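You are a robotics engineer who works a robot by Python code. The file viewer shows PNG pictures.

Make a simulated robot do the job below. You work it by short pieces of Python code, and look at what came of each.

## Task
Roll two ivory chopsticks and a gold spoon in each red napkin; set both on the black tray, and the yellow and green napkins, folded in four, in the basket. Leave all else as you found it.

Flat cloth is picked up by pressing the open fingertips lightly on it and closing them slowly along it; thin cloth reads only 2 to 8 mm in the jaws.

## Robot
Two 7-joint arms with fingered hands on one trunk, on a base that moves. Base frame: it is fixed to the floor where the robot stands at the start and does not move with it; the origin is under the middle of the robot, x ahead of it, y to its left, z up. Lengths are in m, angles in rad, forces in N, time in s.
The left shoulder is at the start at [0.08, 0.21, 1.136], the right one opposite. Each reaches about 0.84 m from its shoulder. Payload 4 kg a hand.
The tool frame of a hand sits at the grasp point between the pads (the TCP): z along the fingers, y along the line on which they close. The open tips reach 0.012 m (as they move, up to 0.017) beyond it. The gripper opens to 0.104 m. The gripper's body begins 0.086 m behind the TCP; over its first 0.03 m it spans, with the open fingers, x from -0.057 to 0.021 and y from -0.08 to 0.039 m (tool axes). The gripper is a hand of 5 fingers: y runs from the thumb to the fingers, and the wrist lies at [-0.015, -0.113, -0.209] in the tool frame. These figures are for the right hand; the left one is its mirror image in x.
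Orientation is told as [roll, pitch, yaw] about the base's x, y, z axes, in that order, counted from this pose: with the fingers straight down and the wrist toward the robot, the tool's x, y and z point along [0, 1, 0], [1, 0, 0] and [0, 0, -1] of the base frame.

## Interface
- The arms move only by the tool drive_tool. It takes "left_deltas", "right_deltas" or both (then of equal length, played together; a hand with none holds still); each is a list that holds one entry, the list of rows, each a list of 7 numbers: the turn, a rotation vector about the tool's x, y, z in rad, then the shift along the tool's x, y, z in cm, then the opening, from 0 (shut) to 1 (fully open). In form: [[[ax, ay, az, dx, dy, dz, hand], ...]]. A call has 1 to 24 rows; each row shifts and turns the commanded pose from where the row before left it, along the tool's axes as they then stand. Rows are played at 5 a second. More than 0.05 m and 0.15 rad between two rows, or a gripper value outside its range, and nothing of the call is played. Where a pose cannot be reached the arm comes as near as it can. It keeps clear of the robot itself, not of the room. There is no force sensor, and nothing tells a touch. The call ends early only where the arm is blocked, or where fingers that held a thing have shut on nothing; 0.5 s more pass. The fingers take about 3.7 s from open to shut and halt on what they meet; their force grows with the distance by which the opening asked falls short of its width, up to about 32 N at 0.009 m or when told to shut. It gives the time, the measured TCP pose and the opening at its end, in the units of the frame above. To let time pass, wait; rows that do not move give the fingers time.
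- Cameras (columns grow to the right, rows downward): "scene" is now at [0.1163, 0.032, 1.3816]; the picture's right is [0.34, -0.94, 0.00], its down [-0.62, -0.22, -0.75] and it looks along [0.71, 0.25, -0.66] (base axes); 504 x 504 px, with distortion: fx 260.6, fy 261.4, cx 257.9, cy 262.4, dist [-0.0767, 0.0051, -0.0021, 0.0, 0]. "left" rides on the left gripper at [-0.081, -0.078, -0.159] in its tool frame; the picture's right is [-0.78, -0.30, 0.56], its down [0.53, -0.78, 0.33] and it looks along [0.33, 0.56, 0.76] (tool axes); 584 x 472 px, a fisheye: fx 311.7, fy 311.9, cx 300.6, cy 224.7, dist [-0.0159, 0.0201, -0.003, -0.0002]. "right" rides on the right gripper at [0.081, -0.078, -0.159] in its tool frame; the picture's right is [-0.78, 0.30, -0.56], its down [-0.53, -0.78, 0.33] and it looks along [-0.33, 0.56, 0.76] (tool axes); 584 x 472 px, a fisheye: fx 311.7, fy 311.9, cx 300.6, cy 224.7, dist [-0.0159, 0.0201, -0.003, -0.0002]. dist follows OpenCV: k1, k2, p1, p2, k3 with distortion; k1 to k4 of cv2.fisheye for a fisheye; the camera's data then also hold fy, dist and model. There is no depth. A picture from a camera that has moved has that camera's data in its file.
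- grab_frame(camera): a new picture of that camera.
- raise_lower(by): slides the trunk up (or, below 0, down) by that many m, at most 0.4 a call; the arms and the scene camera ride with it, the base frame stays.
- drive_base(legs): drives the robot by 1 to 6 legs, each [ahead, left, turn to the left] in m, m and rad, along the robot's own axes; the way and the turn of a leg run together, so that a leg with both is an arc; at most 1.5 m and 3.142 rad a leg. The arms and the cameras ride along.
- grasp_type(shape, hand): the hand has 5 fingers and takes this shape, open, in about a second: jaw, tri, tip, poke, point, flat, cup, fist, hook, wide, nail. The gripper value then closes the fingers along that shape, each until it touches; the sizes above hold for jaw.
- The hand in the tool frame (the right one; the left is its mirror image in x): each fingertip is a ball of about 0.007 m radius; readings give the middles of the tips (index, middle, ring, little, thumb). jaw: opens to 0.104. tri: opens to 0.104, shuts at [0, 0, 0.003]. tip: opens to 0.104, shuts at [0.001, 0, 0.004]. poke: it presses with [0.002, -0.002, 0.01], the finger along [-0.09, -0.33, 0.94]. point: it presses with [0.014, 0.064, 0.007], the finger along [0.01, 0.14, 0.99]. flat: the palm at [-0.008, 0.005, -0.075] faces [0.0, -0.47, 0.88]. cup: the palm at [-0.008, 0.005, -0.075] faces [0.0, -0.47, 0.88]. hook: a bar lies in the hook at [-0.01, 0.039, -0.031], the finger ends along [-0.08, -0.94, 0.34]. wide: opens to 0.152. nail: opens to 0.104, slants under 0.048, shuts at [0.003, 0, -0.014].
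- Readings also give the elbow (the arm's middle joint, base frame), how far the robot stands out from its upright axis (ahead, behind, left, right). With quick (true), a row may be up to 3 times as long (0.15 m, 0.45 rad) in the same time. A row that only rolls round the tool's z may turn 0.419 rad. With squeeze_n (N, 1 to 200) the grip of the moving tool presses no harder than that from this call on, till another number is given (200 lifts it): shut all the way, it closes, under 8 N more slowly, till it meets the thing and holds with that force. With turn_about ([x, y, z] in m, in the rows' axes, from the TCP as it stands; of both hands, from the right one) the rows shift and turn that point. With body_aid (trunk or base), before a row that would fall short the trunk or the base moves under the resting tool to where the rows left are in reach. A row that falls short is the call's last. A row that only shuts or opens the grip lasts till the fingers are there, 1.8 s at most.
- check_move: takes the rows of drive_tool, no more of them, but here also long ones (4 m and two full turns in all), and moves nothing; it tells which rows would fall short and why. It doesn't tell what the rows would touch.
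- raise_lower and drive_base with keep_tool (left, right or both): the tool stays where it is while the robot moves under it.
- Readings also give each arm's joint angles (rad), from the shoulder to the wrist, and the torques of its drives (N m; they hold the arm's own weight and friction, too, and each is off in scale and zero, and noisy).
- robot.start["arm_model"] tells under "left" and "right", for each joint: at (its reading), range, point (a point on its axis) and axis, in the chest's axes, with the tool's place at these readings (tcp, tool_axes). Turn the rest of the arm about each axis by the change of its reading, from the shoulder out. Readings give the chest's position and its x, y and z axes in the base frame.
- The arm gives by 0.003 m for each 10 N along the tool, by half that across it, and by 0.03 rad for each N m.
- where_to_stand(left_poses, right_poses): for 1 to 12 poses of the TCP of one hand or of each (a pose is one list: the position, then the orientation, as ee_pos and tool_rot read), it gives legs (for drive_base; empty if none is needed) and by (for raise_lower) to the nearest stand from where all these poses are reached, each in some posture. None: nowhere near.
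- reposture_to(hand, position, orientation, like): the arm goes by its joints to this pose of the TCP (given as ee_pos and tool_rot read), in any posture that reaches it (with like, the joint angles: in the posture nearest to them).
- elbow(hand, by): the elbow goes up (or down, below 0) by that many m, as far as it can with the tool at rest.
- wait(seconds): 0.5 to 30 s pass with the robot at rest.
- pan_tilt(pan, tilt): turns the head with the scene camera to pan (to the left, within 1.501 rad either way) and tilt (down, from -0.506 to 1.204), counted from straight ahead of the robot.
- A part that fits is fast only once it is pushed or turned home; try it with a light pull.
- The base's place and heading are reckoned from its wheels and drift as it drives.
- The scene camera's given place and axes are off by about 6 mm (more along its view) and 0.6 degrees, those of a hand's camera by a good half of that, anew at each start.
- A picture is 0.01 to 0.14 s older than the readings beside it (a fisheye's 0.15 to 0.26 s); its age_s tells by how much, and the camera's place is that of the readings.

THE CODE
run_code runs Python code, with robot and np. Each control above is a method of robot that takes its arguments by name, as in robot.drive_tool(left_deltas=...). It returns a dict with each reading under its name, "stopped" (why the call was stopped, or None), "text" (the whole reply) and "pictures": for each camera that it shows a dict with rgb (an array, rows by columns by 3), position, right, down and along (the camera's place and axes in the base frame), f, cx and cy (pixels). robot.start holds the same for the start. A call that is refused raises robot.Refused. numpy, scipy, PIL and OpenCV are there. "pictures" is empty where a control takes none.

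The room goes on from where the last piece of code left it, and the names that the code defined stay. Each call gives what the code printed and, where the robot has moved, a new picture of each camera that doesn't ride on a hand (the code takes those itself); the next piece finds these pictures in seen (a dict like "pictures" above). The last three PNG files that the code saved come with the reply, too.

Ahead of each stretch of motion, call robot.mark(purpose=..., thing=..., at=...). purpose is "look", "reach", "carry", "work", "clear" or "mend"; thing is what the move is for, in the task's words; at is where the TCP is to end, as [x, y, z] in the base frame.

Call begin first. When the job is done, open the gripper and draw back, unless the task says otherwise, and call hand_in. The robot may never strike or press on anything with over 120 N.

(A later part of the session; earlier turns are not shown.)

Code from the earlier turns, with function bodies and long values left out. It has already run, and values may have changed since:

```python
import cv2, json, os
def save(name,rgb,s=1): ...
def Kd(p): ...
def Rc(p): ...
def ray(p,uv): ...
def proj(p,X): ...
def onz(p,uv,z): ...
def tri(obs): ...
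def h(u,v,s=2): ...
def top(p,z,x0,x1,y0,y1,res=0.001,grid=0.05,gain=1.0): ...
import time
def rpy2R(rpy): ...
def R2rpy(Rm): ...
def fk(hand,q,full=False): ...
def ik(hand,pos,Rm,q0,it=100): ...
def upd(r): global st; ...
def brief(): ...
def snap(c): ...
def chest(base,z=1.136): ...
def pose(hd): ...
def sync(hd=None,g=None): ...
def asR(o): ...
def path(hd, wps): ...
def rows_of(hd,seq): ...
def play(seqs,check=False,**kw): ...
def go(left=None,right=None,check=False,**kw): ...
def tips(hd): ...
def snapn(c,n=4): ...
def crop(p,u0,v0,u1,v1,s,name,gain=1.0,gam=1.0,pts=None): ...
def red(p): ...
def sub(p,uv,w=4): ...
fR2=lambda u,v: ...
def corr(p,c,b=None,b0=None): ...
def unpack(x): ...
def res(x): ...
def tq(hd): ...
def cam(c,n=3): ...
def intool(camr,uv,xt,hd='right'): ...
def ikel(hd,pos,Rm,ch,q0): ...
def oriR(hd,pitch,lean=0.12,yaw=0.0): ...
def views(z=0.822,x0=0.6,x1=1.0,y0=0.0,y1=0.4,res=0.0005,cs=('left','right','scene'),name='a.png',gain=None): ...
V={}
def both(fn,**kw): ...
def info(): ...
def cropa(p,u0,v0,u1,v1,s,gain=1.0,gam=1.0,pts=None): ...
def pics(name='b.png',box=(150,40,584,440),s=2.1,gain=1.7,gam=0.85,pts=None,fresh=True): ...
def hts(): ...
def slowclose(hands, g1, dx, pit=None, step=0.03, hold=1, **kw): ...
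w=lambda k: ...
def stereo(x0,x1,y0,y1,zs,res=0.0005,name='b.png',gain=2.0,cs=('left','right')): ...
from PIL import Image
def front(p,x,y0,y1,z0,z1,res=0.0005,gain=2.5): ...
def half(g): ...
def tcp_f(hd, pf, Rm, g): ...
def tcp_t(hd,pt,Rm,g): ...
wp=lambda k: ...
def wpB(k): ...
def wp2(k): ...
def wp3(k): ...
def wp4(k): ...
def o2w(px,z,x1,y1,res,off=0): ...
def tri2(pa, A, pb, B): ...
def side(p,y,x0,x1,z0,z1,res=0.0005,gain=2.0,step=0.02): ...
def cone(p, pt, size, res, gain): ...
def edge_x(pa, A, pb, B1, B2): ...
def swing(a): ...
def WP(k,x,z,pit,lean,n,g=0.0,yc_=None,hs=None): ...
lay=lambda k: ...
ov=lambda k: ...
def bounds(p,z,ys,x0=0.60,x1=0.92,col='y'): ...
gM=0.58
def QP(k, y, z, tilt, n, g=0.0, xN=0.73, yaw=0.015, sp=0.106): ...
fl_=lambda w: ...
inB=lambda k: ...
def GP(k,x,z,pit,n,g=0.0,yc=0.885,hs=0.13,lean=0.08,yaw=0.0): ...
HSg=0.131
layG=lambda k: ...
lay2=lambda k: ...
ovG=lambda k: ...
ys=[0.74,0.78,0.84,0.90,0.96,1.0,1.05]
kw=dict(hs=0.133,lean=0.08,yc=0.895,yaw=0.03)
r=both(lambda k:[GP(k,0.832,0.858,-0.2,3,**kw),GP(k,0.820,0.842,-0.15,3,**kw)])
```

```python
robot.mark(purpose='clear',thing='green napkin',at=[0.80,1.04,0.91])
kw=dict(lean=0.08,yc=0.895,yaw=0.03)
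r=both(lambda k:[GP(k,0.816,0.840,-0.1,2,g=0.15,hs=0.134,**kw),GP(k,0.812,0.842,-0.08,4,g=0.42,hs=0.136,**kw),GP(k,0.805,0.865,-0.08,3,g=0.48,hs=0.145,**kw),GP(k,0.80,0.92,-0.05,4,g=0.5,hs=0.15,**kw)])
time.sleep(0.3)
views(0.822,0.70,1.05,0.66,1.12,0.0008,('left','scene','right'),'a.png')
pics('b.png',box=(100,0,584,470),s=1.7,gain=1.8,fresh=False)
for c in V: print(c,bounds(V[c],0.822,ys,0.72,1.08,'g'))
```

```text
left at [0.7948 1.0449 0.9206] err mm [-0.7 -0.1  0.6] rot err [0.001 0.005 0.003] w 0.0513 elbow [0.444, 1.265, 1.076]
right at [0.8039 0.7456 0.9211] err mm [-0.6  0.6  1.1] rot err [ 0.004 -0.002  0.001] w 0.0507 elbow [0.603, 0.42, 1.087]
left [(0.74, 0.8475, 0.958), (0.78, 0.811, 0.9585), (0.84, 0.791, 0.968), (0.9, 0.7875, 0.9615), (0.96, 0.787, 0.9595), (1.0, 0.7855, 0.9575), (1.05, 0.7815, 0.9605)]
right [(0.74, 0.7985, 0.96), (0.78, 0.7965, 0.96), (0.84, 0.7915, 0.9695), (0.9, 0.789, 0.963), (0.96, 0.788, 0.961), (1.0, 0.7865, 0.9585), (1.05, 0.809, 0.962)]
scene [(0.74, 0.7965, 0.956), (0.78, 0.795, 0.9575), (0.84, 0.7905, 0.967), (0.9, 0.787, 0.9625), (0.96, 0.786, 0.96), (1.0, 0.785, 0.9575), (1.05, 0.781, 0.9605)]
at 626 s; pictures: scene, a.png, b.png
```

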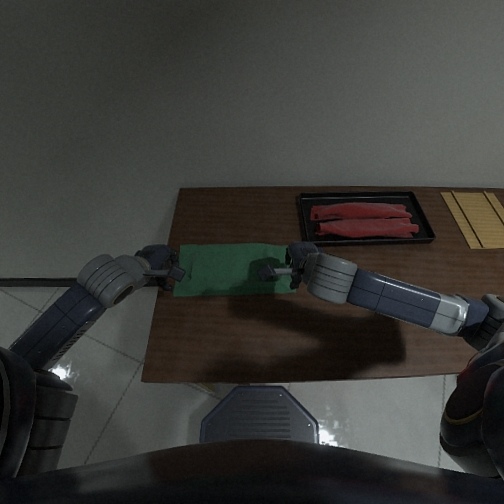

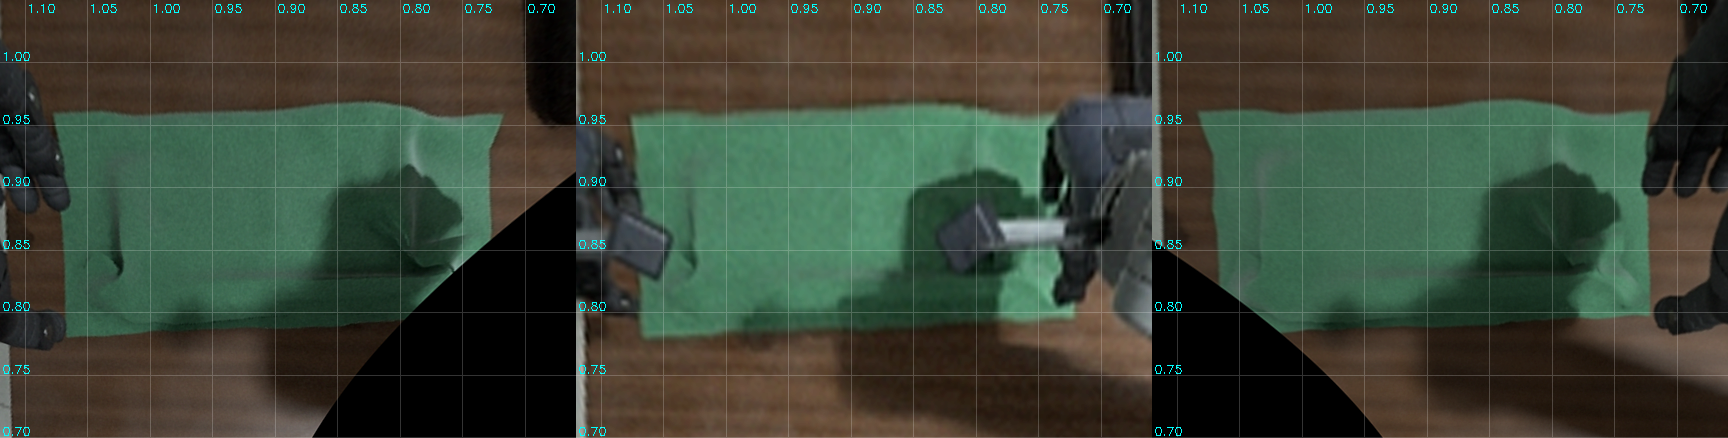

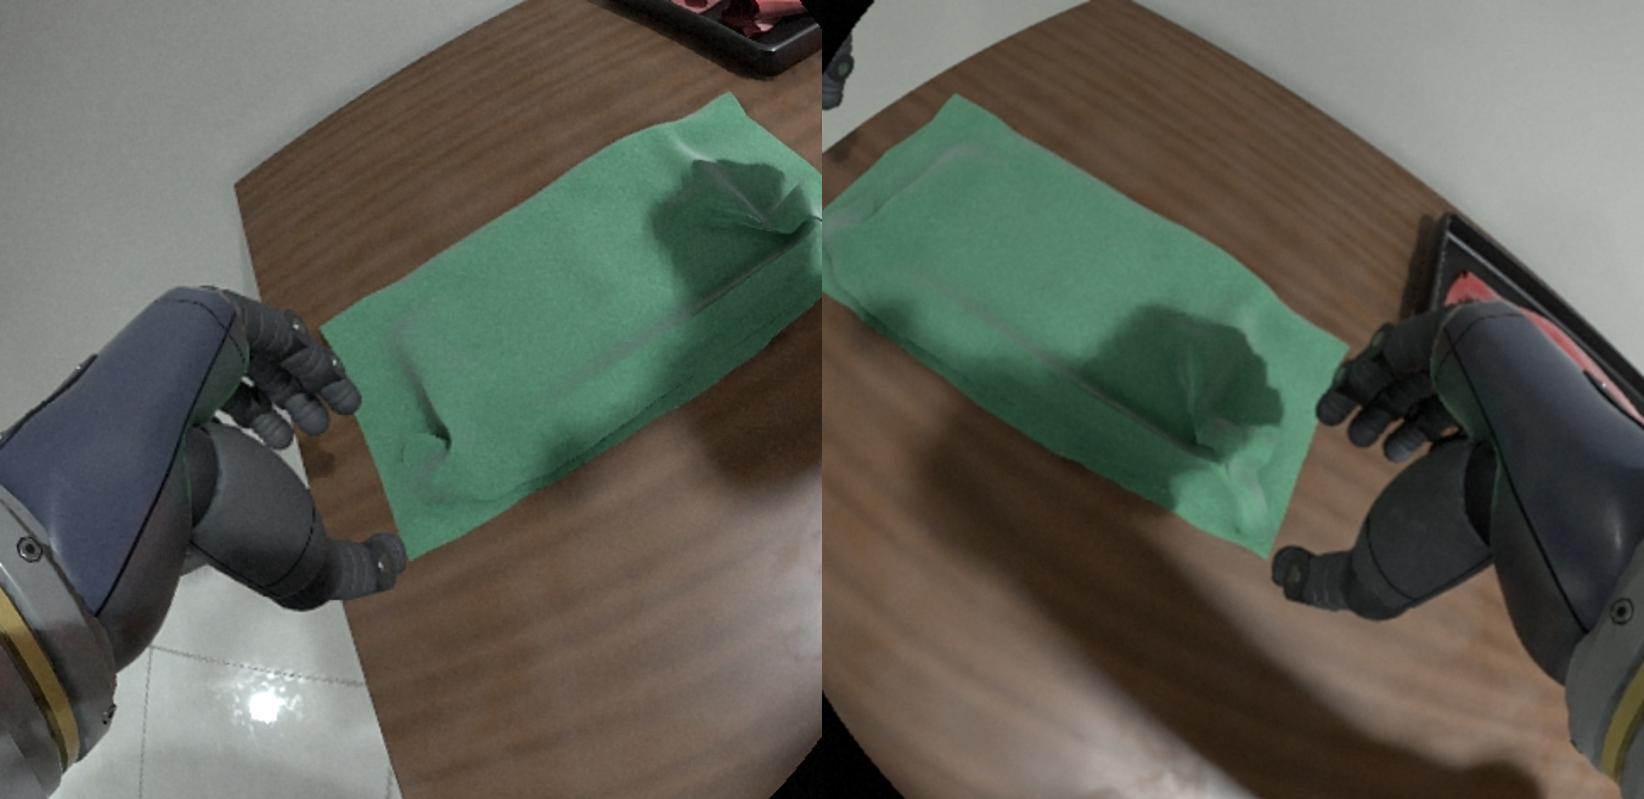

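```python
V['left']=cam('left',10); V['right']=cam('right',10)
def enh(im):
    a=im.astype(float)[:,:,1]; b=cv2.GaussianBlur(a,(0,0),1.5); m=cv2.GaussianBlur(a,(0,0),25)
    return np.clip(128+(b-m)/(m+10)*600,0,255).astype(np.uint8)
A=top(V['left'],0.824,0.76,0.98,0.96,1.10,0.0003,0,2.2); B=top(V['right'],0.824,0.76,0.98,0.70,0.84,0.0003,0,2.2)
Image.fromarray(np.hstack([A,np.dstack([enh(A)]*3),B,np.dstack([enh(B)]*3)])).save('a.png')
```

```text
at 626 s; pictures: a.png
```

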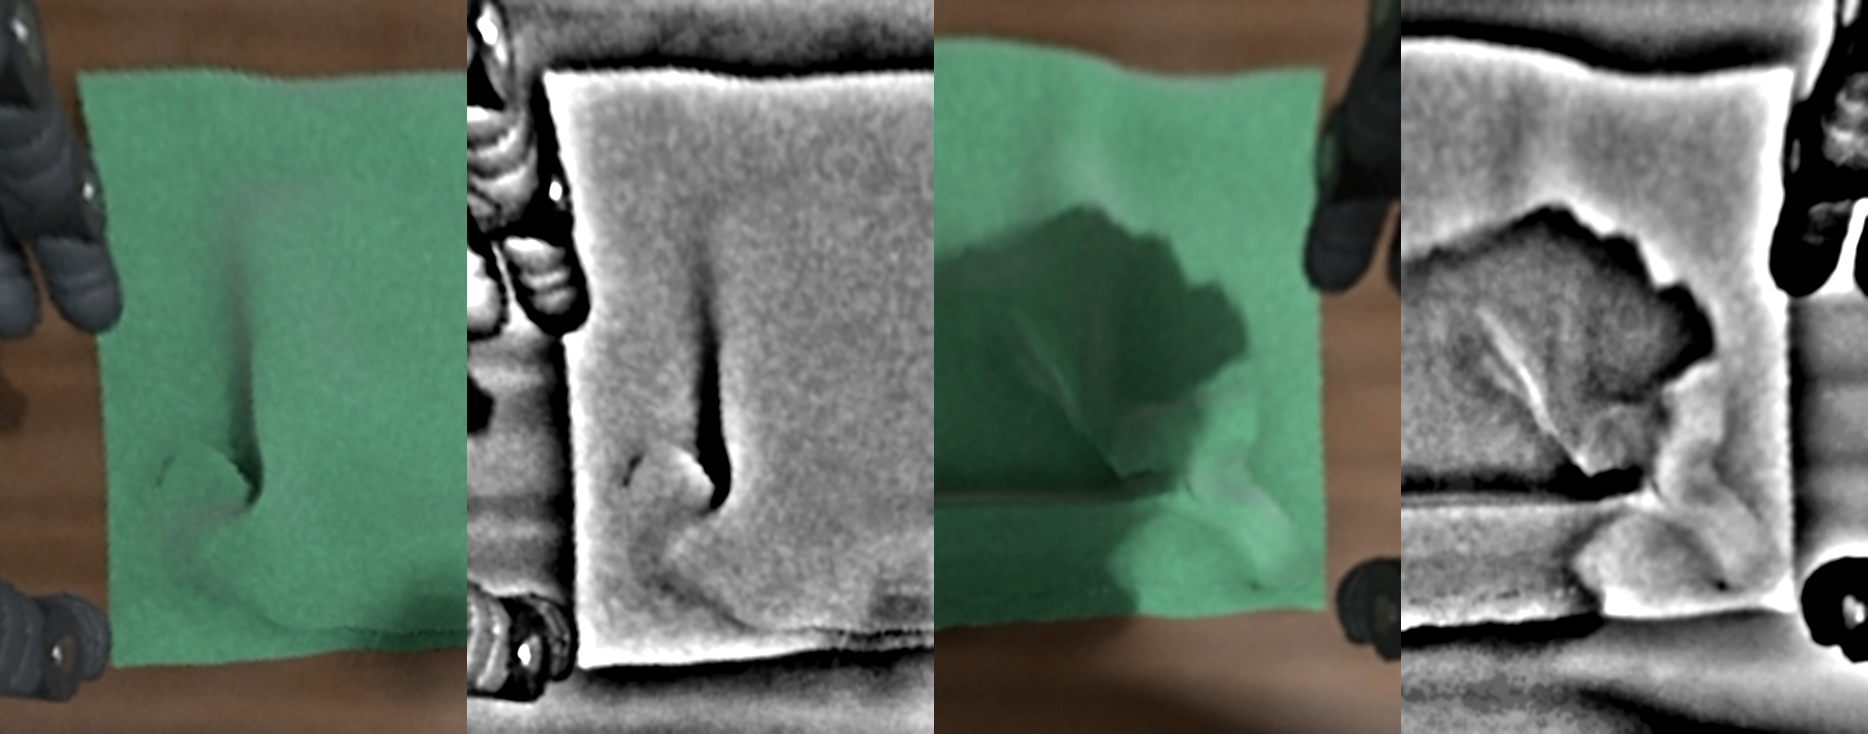

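```python
yawS=0.03; u=np.array([np.cos(yawS),np.sin(yawS),0]); mid0=np.array([0.7885,0.8945,0.829])
pN=mid0+u*0.036; pF=mid0+u*0.142
RN=oriR('left',-0.01,0.0,-np.pi/2+yawS); RF=oriR('right',-0.01,0.05,np.pi/2+yawS)
robot.mark(purpose='reach',thing='green napkin: middle line for the second fold',at=list(map(float,pN)))
wl=[(pN+[-0.012,0.085,0.075],oriR('left',-0.02,0.03,-0.9),0.55,8),(pN+[0,0.005,0.03],RN,gM,7)]
wr=[(pF+[-0.02,-0.085,0.075],oriR('right',-0.02,0.05,1.0),0.55,8),(pF+[0,-0.005,0.03],RF,gM,7)]
wl2=[(pN+[0,0,0.008],RN,gM,3),(pN,RN,gM,2)]; wr2=[(pF+[0,0,0.008],RF,gM,3),(pF,RF,gM,2)]
r=go(left=wl+wl2,right=wr+wr2,check=True)
if 'every row' in r['text']:
    r=go(left=wl+wl2,right=wr+wr2); hts()
    if not r.get('stopped'):
        r=slowclose(['left','right'],0.14,[0,0,0],step=0.04,squeeze_n=8); info()
    views(0.822,0.70,1.05,0.66,1.12,0.0008,('left','scene','right'),'a.png')
    pics('b.png',box=(100,100,584,470),s=1.7,gain=2.2,gam=0.9,fresh=False)
```

```text
every row is in reach
left fingertips at the last pose, as now bent (base frame): [[0.819, 0.862, 0.825], [0.836, 0.863, 0.826], [0.853, 0.863, 0.83], [0.868, 0.862, 0.842], [0.823, 0.929, 0.826]]
right fingertips at the last pose, as now bent (base frame): [[0.923, 0.932, 0.826], [0.94, 0.932, 0.826], [0.957, 0.933, 0.829], [0.972, 0.935, 0.84], [0.931, 0.866, 0.826]]
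Traceback (most recent call last):
  File "code197", line 10, in <module>
    r=go(left=wl+wl2,right=wr+wr2); hts()
  File "code8", line 51, in go
    return play(seqs,check,**kw)
  File "code8", line 37, in play
    if not check: assert np.linalg.norm(a[:,:3],axis=1).max()<0.15 and np.linalg.norm(a[:,3:6],axis=1).max()<5.0,(k,np.linalg.norm(a[:,:3],axis=1).max(),np.linalg.norm(a[:,3:6],axis=1).max())
                         ^^^^^^^^^^^^^^^^^^^^^^^^^^^^^^^^^^^^^^^^^^^^^^^^^^^^^^^^^^^^^^^^^^^^^^^^^^^^^^^^^^^^^^^
AssertionError: ('left', np.float64(0.15372211201641134), np.float64(1.5901261919587855))
at 626 s; pictures: scene
```

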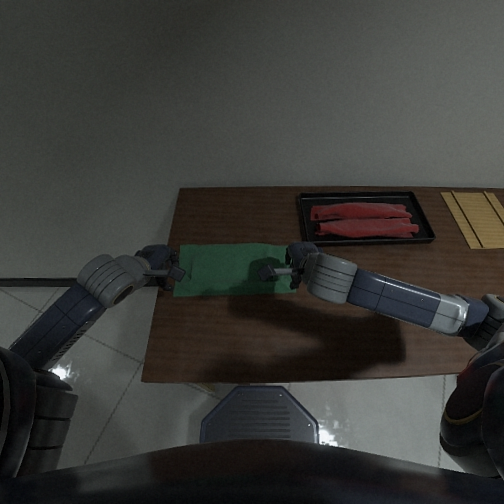

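```python
wl[0]=wl[0][:3]+(9,); wr[0]=wr[0][:3]+(9,)
r=go(left=wl+wl2,right=wr+wr2); hts()
if not r.get('stopped'):
    r=slowclose(['left','right'],0.14,[0,0,0],step=0.04,squeeze_n=8); info()
views(0.822,0.70,1.05,0.66,1.12,0.0008,('left','scene','right'),'a.png')
pics('b.png',box=(100,100,584,470),s=1.7,gain=2.2,gam=0.9,fresh=False)
```

```text
left at [0.8243 0.8957 0.8324] err mm [-0.2  0.1  3.4] rot err [ 0.003 -0.002  0.003] w 0.0594 elbow [0.639, 1.224, 1.127]
right at [0.9308 0.9    0.8326] err mm [0.4 1.2 3.6] rot err [0.004 0.001 0.001] w 0.0597 elbow [0.724, 0.619, 1.132]
left pitch -0.007 tip z [0.8288 0.8282 0.832  0.8289] x [0.8195 0.8368 0.8537 0.8237]
right pitch -0.014 tip z [0.8295 0.8287 0.8317 0.8296] x [0.924  0.9408 0.9574 0.9318]
tilt [0.0017, 0.0005, 1.0]
left at [0.8245 0.8949 0.8316] err mm [ 0.  -0.7  2.6] rot err [-0.002 -0.     0.003] w 0.0174 elbow [0.638, 1.2239, 1.126]
right at [0.9304 0.9004 0.8308] err mm [-0.   1.6  1.8] rot err [0.004 0.001 0.001] w 0.0171 elbow [0.724, 0.619, 1.131]
left tq [ 0.27 11.08  3.43  1.3   0.12 -0.08  0.04] tips [[12.5, 2.1], [16.4, 3.5], [12.5, 0.4], [-7.1, 0.1]]
right tq [ 0.51 12.92  0.46  1.29  0.19  0.13  0.26] tips [[11.1, 1.3], [12.7, 2.3], [12.4, -0.6], [-6.3, -0.1]]
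tilt [0.0025, 0.0005, 1.0] t 634.2
at 635 s; pictures: scene, a.png, b.png
```

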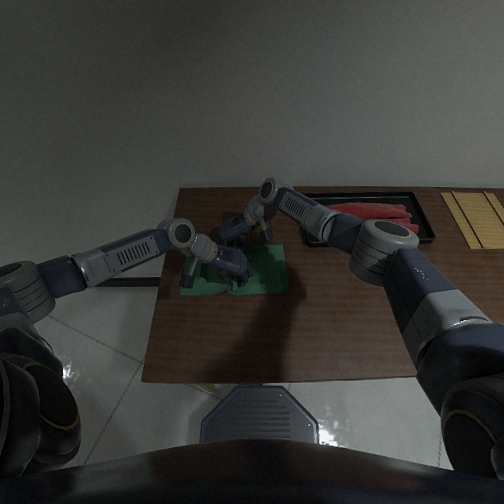

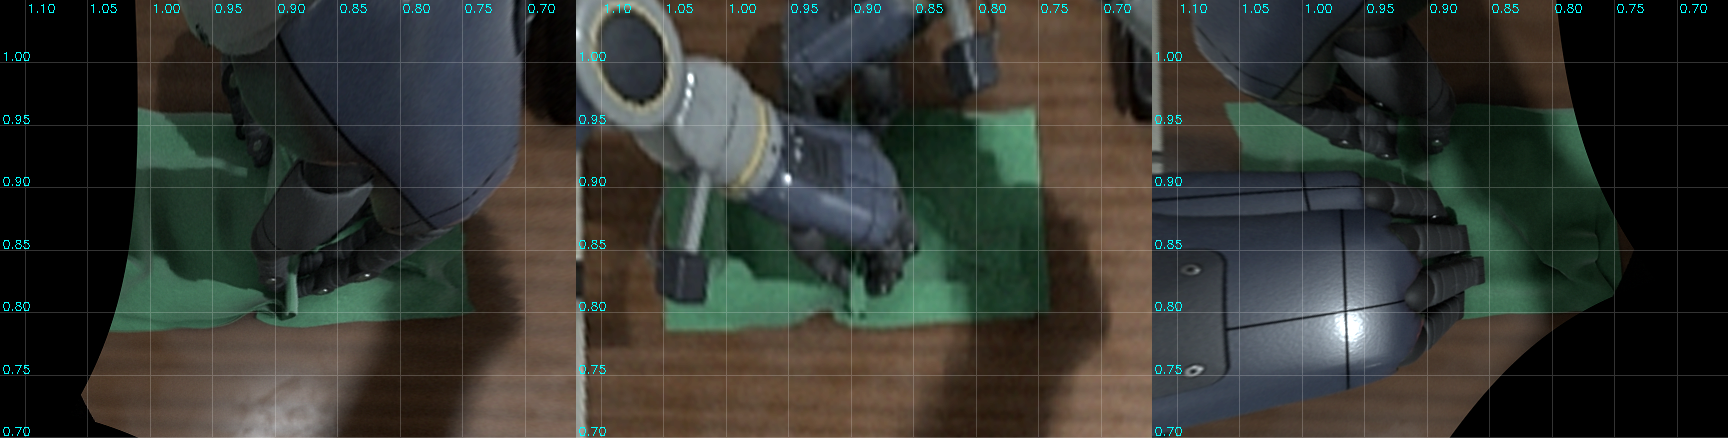

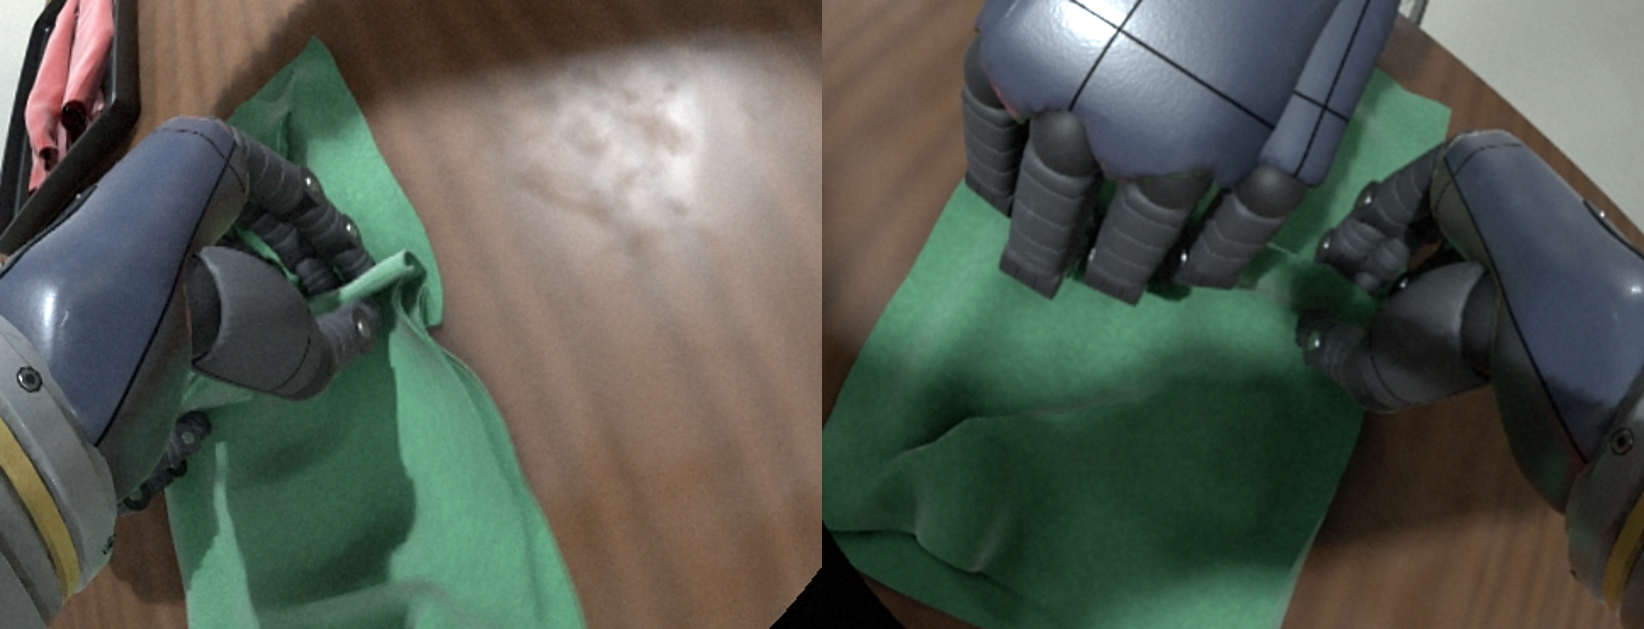

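```python
V['left']=cam('left',10); V['scene']=cam('scene',10)
cs=[cone(V['left'],[0.805,0.897,0.83],0.045,0.00012,3.0),cone(V['scene'],[0.805,0.897,0.83],0.045,0.00012,3.5)]
Image.fromarray(np.hstack([c[0] for c in cs])).save('a.png')
```

```text
at 635 s; pictures: a.png
```

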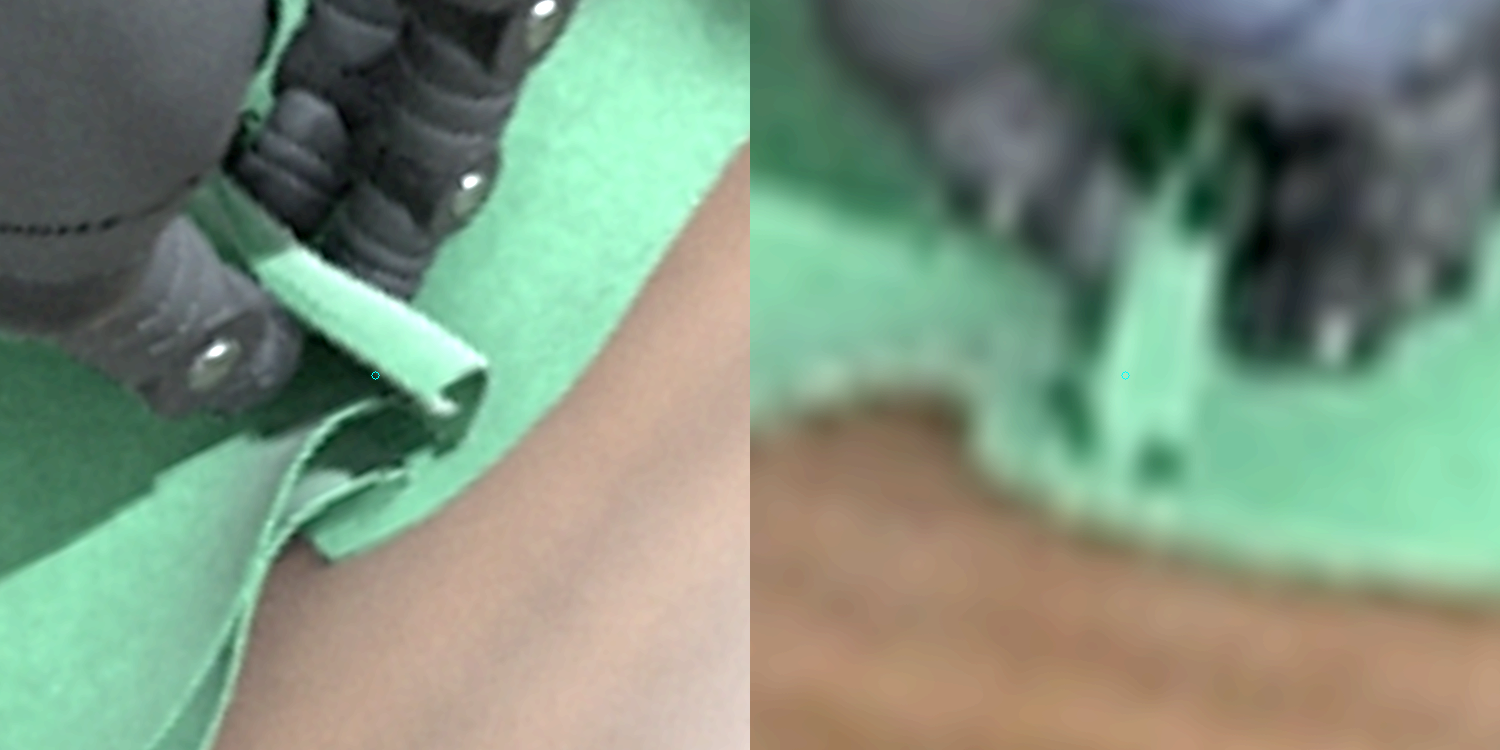

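```python
r=both(lambda k:[(None,None,0.0,1)],squeeze_n=9)
robot.mark(purpose='work',thing='green napkin: second fold, by lifting its middle line',at=[0.80,0.895,1.07])
r=go(left=[(pN+[0,0,0.012],RN,0,4),(pN+[0,0,0.055],RN,0,5)],right=[(pF+[0,0,0.012],RF,0,4),(pF+[0,0,0.055],RF,0,5)]); info()
for c in ['left','right','scene']: V[c]=cam(c,6)
cs=[cone(V['left'],[0.805,0.897,0.86],0.08,0.0002,2.6),cone(V['scene'],[0.805,0.897,0.86],0.08,0.0002,3.2)]
Image.fromarray(np.hstack([c[0] for c in cs])).save('a.png')
```

```text
left at [0.8241 0.8951 0.8317] err mm [-0.4 -0.5  2.7] rot err [0.    0.    0.002] w 0.0105 elbow [0.638, 1.2239, 1.126]
right at [0.9302 0.9003 0.8316] err mm [-0.2  1.5  2.6] rot err [0.004 0.001 0.001] w 0.0075 elbow [0.724, 0.619, 1.132]
left at [0.8241 0.8962 0.8844] err mm [-0.4  0.6  0.4] rot err [0.003 0.    0.002] w 0.0048 elbow [0.644, 1.237, 1.156]
right at [0.9307 0.8996 0.8852] err mm [0.3 0.8 1.2] rot err [0.001 0.002 0.001] w 0.0063 elbow [0.734, 0.592, 1.156]
left tq [-0.14 11.6   5.64  1.85  0.89  0.32  0.07] tips [[8.3, 3.9], [8.3, 3.3], [5.0, -0.3], [-4.4, 1.2]]
right tq [ 0.57 13.72  1.91  1.88  0.56  0.43  0.28] tips [[9.0, 2.8], [8.8, 3.6], [5.2, 1.0], [-6.0, 1.8]]
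tilt [0.0033, 0.0007, 1.0] t 638.6
at 639 s; pictures: scene, a.png
```

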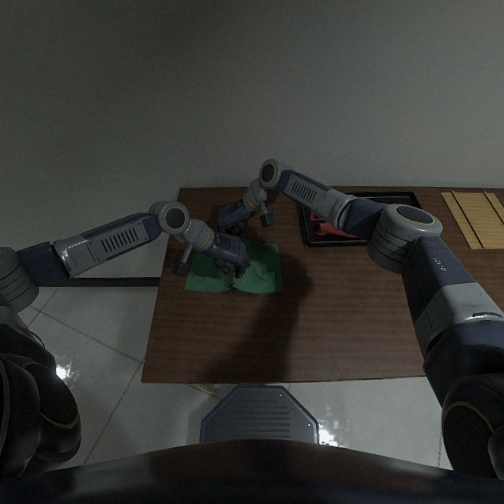

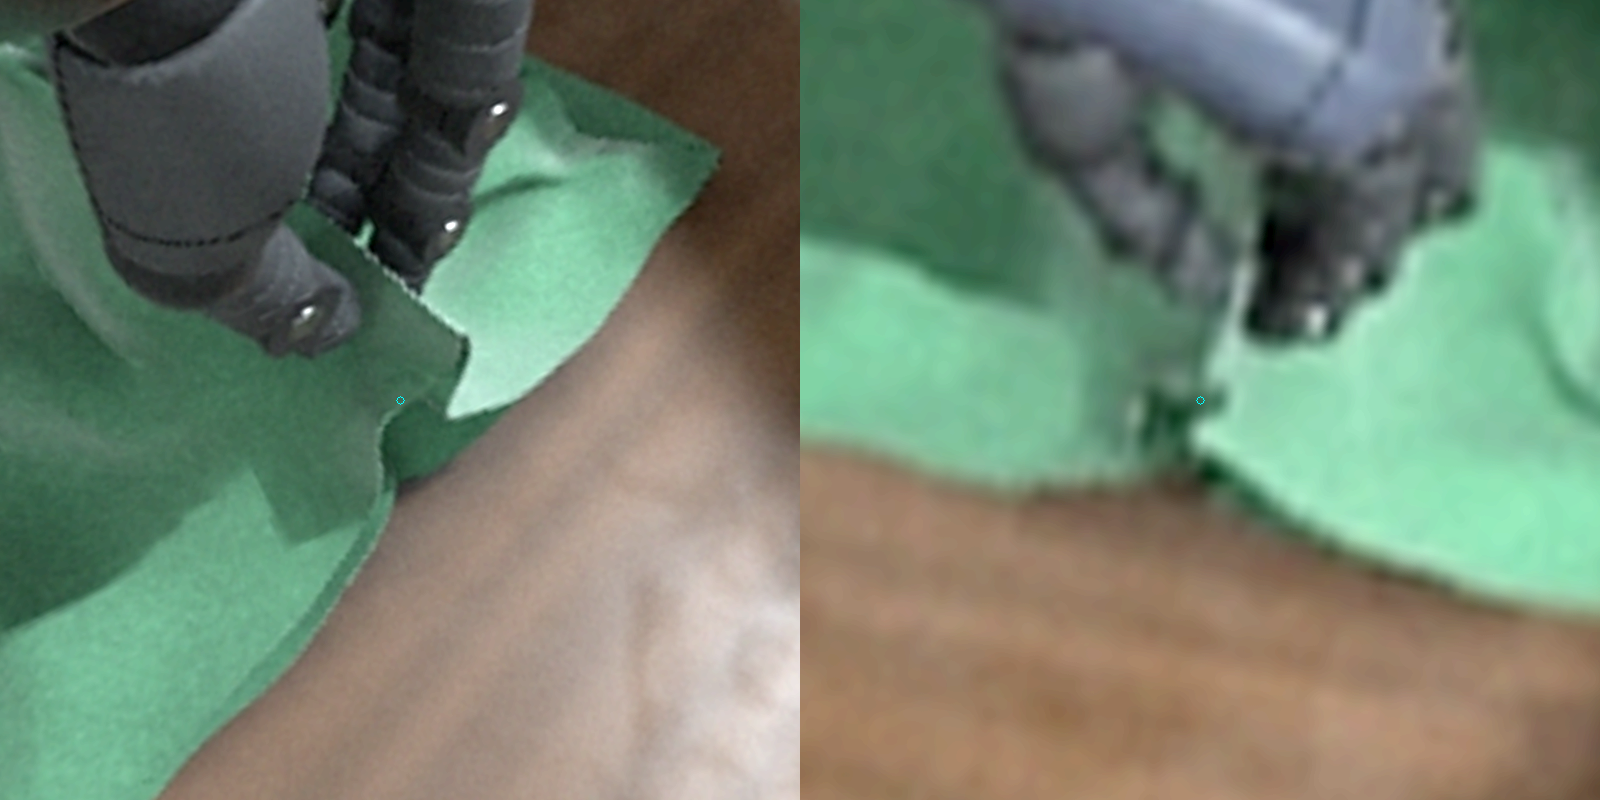

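```python
cs=[cone(V['left'],[0.80,0.897,0.85],0.05,0.000125,2.6),cone(V['scene'],[0.80,0.897,0.85],0.05,0.000125,3.2)]
Image.fromarray(np.hstack([c[0] for c in cs])).save('a.png')
Image.fromarray(np.vstack([np.hstack([top(V[c],z,0.75,0.85,0.76,1.04,0.0004,0.02,g) for c,g in (('left',2.4),('scene',3.0))]) for z in (0.82,0.84,0.86)])).save('b.png')
```

```text
at 639 s; pictures: a.png, b.png
```

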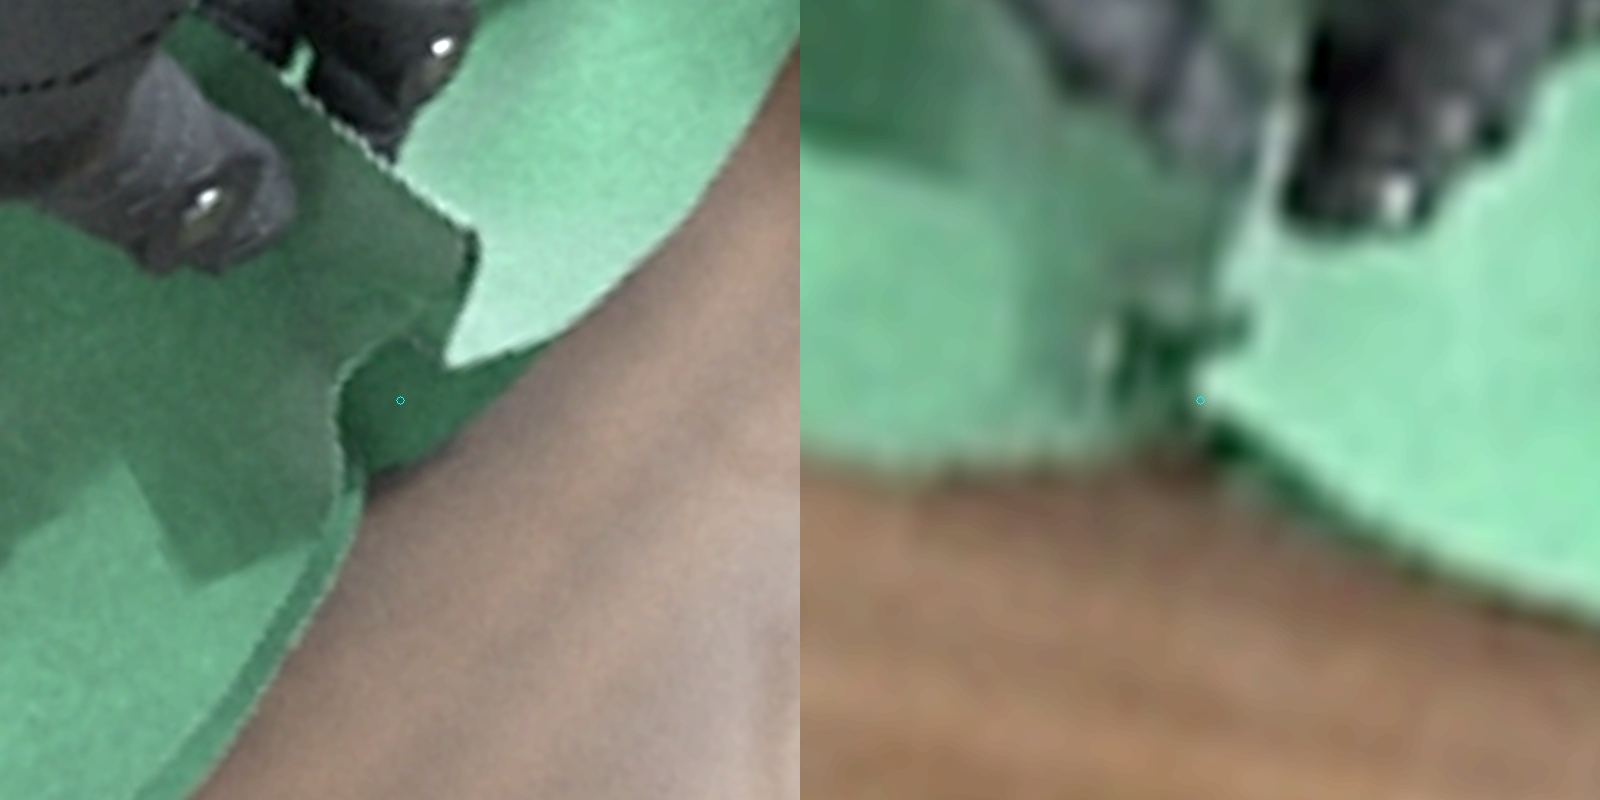

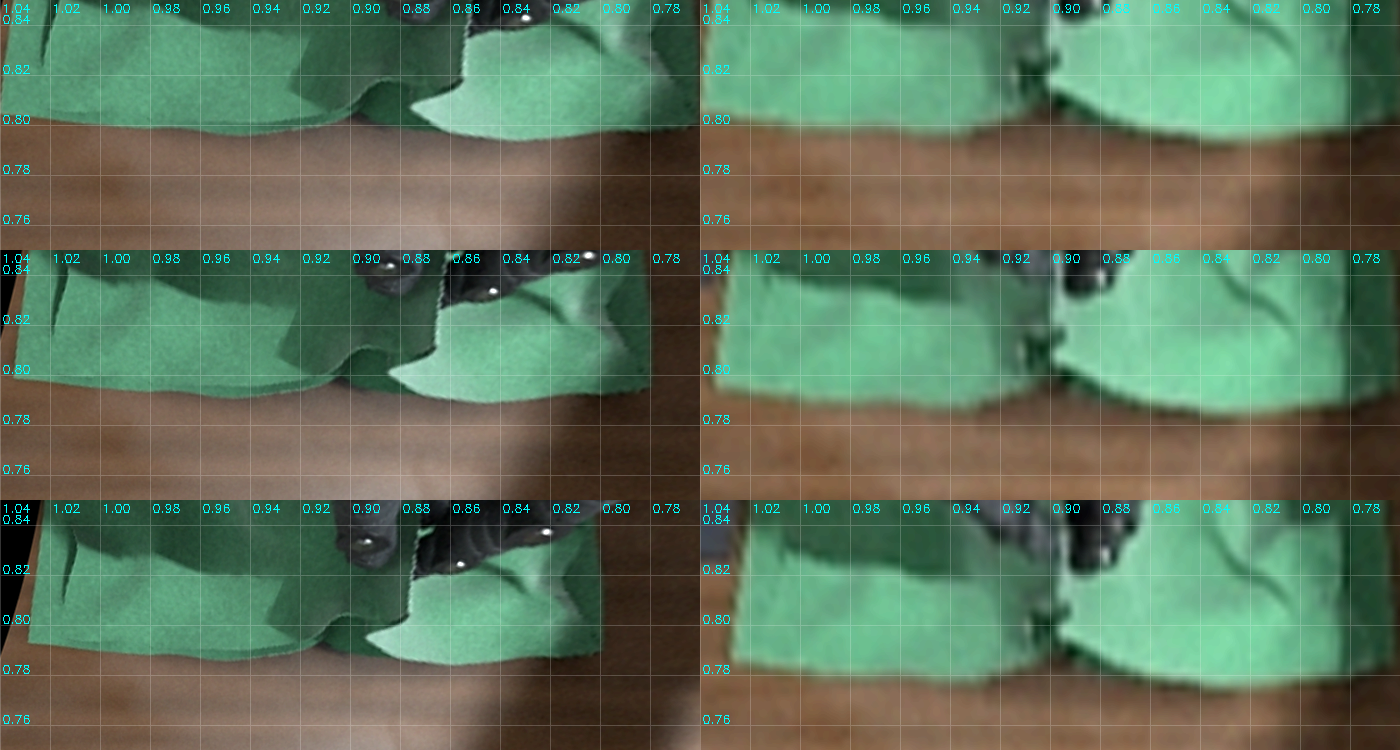

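```python
robot.mark(purpose='mend',thing='green napkin: lower layer missed, lay the strip flat again',at=[0.862,1.035,0.829])
gS=0.28
aL=np.array([0.862,0.995,0.8295]); aR=np.array([0.868,0.803,0.8295])
RF0=oriR('right',-0.01,0.04,np.pi/2+yawS); RN0=oriR('left',-0.01,0.04,-np.pi/2+yawS)
wl=[(pN+[0,0,0.045],RN,0.15,2),(pN+[0,0,0.05],RN,0.42,3),(pN+[0,0.012,0.085],RN,0.42,3),(aL+[-0.012,-0.012,0.06],RN0,0.34,5),(aL+[0,0,0.008],RN0,gS,4),(aL,RN0,gS,2)]
wr=[(pF+[0,0,0.045],RF,0.15,2),(pF+[0,0,0.05],RF,0.42,3),(pF+[0,-0.012,0.085],RF,0.42,3),(aR+[0.018,0.012,0.06],RF0,0.34,5),(aR+[0,0,0.008],RF0,gS,4),(aR,RF0,gS,2)]
r=go(left=wl,right=wr,check=True)
if 'every row' in r['text']:
    r=go(left=wl[:4],right=wr[:4])
    views(0.822,0.70,1.05,0.66,1.12,0.0008,('left','scene','right'),'a.png')
    pics('b.png',box=(100,50,584,470),s=1.7,gain=2.0,gam=0.9,fresh=False)
```

```text
every row is in reach
left fingertips at the last pose, as now bent (base frame): [[0.856, 0.986, 0.826], [0.873, 0.987, 0.827], [0.89, 0.991, 0.829], [0.905, 0.99, 0.84], [0.861, 1.0, 0.829]]
right fingertips at the last pose, as now bent (base frame): [[0.862, 0.812, 0.828], [0.879, 0.813, 0.827], [0.896, 0.809, 0.828], [0.91, 0.811, 0.841], [0.867, 0.797, 0.829]]
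left at [0.8497 0.983  0.8901] err mm [-0.3  0.   0.6] rot err [-0.002 -0.003  0.002] w 0.0354 elbow [0.618, 1.26, 1.159]
right at [0.886  0.8152 0.8902] err mm [0.  0.2 0.7] rot err [-0.    -0.     0.001] w 0.0357 elbow [0.702, 0.488, 1.148]
at 642 s; pictures: scene, a.png, b.png
```

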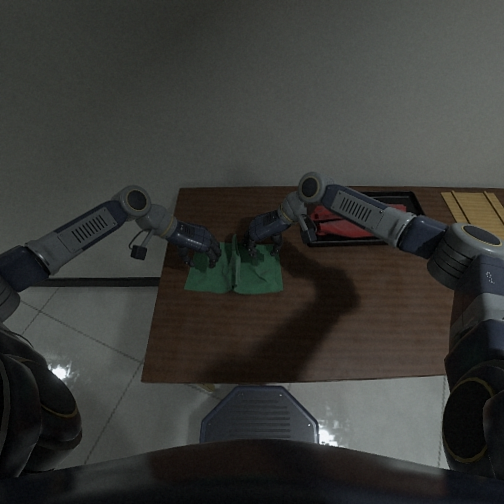

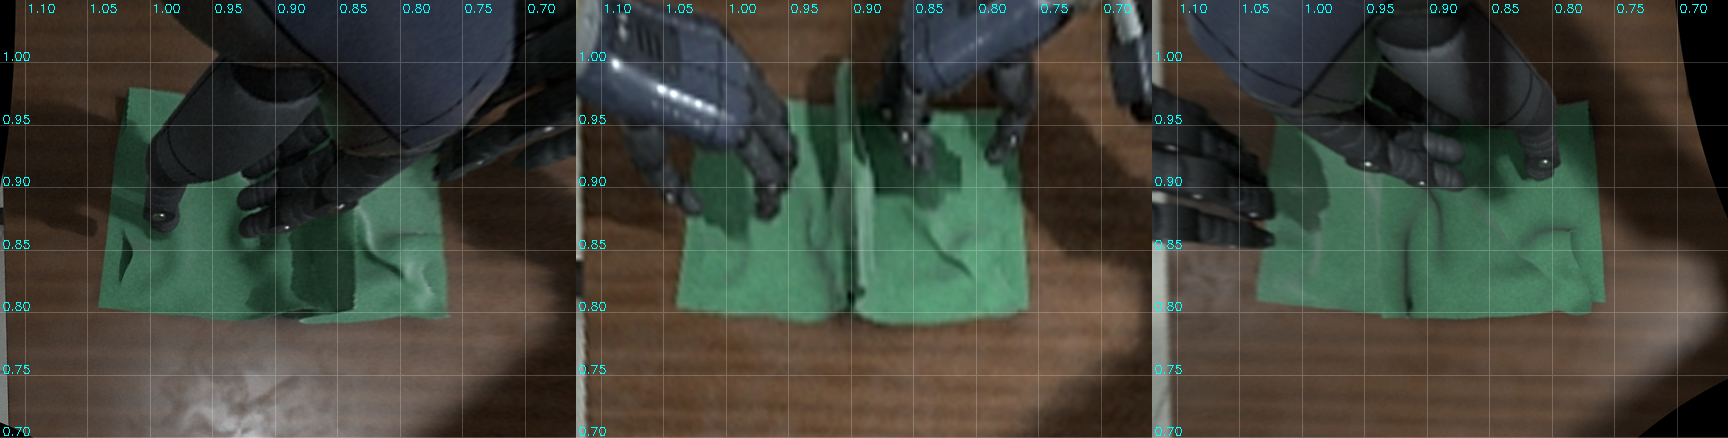

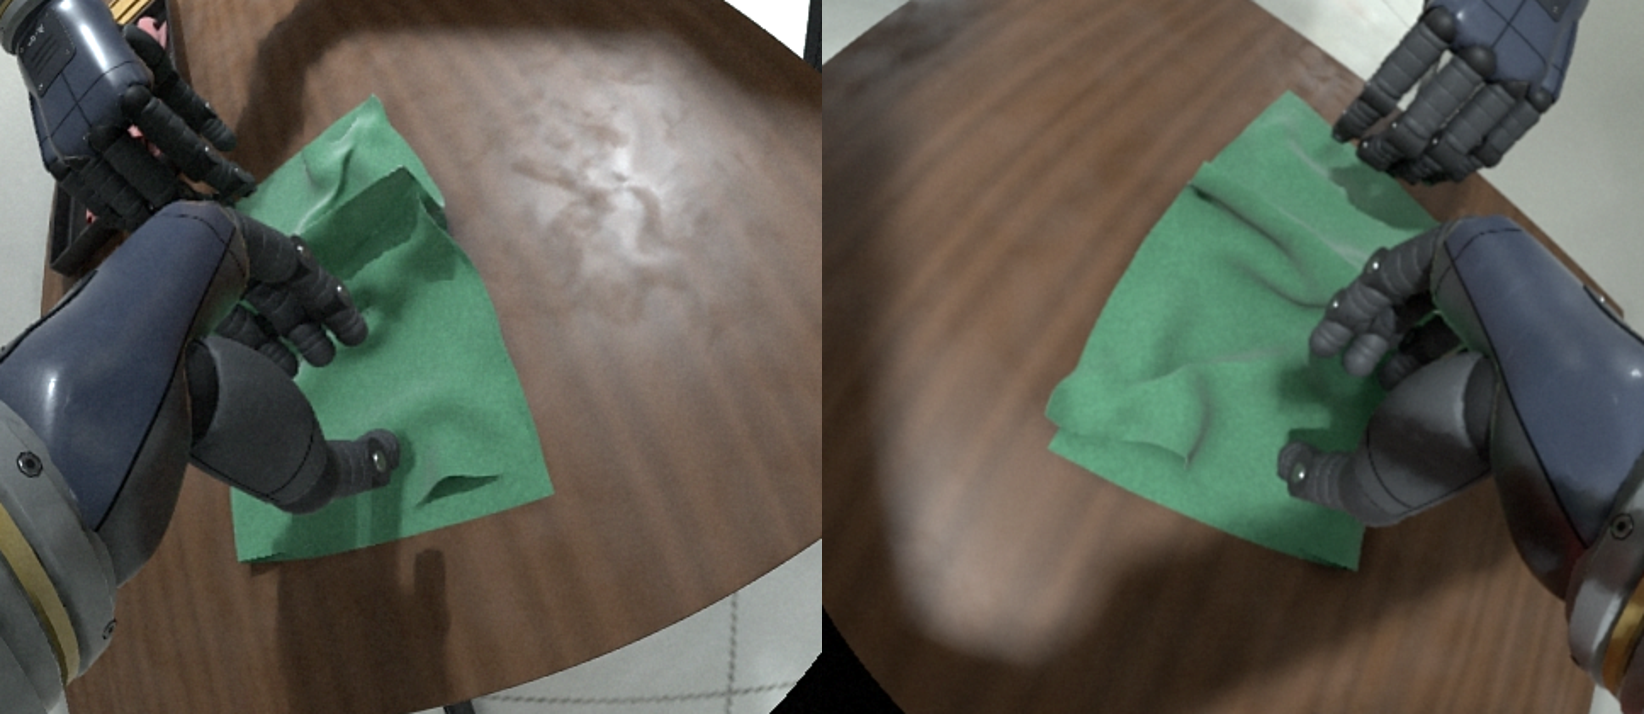

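```python
pN=np.array([0.826,0.8985,0.829]); pF=np.array([0.932,0.9015,0.829]); gM2=0.46
robot.mark(purpose='mend',thing='green napkin: grip both layers of the middle ridge',at=list(map(float,pN)))
wl=[(pN+[0.002,0.035,0.082],RN,gM2,4),(pN+[0,0,0.07],RN,gM2,3),(pN+[0,0,0.008],RN,gM2,5),(pN,RN,gM2,2)]
wr=[(pF+[-0.004,-0.035,0.082],RF,gM2,4),(pF+[0,0,0.07],RF,gM2,3),(pF+[0,0,0.008],RF,gM2,5),(pF,RF,gM2,2)]
r=go(left=wl,right=wr,check=True)
if 'every row' in r['text']:
    r=go(left=wl,right=wr); hts()
    r=slowclose(['left','right'],0.16,[0,0,0],step=0.04,squeeze_n=9); info()
    for c in ['left','right','scene']: V[c]=cam(c,6)
    cs=[cone(V['left'],[0.805,0.897,0.84],0.06,0.00015,2.8),cone(V['scene'],[0.805,0.897,0.84],0.06,0.00015,3.2)]
    Image.fromarray(np.hstack([c[0] for c in cs])).save('a.png')
    pics('b.png',box=(100,100,584,470),s=1.7,gain=2.2,gam=0.9,fresh=False)
```

```text
every row is in reach
left fingertips at the last pose, as now bent (base frame): [[0.821, 0.874, 0.826], [0.838, 0.874, 0.826], [0.855, 0.875, 0.83], [0.87, 0.872, 0.842], [0.825, 0.925, 0.826]]
right fingertips at the last pose, as now bent (base frame): [[0.925, 0.926, 0.827], [0.942, 0.927, 0.826], [0.959, 0.927, 0.829], [0.974, 0.931, 0.84], [0.933, 0.875, 0.827]]
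left at [0.8257 0.899  0.8327] err mm [-0.3  0.5  3.7] rot err [0.001 0.002 0.001] w 0.048 elbow [0.639, 1.225, 1.129]
right at [0.9323 0.9027 0.8326] err mm [0.3 1.2 3.6] rot err [-0.001  0.001 -0.001] w 0.0477 elbow [0.725, 0.624, 1.133]
left pitch -0.009 tip z [0.829  0.8292 0.8338 0.8296] x [0.8206 0.8377 0.8545 0.8259]
right pitch -0.009 tip z [0.8293 0.8285 0.8312 0.83  ] x [0.9253 0.9415 0.9594 0.9316]
tilt [0.0017, 0.0005, 1.0]
left at [0.8258 0.8984 0.8315] err mm [-0.2 -0.1  2.5] rot err [-0.006  0.002  0.002] w 0.0171 elbow [0.638, 1.225, 1.127]
right at [0.9324 0.9032 0.8314] err mm [0.4 1.7 2.4] rot err [ 0.004  0.001 -0.001] w 0.021 elbow [0.724, 0.623, 1.132]
left tq [ 0.11 11.21  3.86  1.6   0.28  0.04  0.09] tips [[12.7, 3.1], [14.8, 3.4], [11.3, 0.0], [-6.2, 0.7]]
right tq [ 0.42 12.63  0.19  1.08  0.09  0.1   0.21] tips [[14.3, 3.1], [17.8, 3.3], [13.9, -0.1], [-7.4, 0.2]]
tilt [0.0024, 0.0007, 1.0] t 649.0
at 650 s; pictures: scene, a.png, b.png
```

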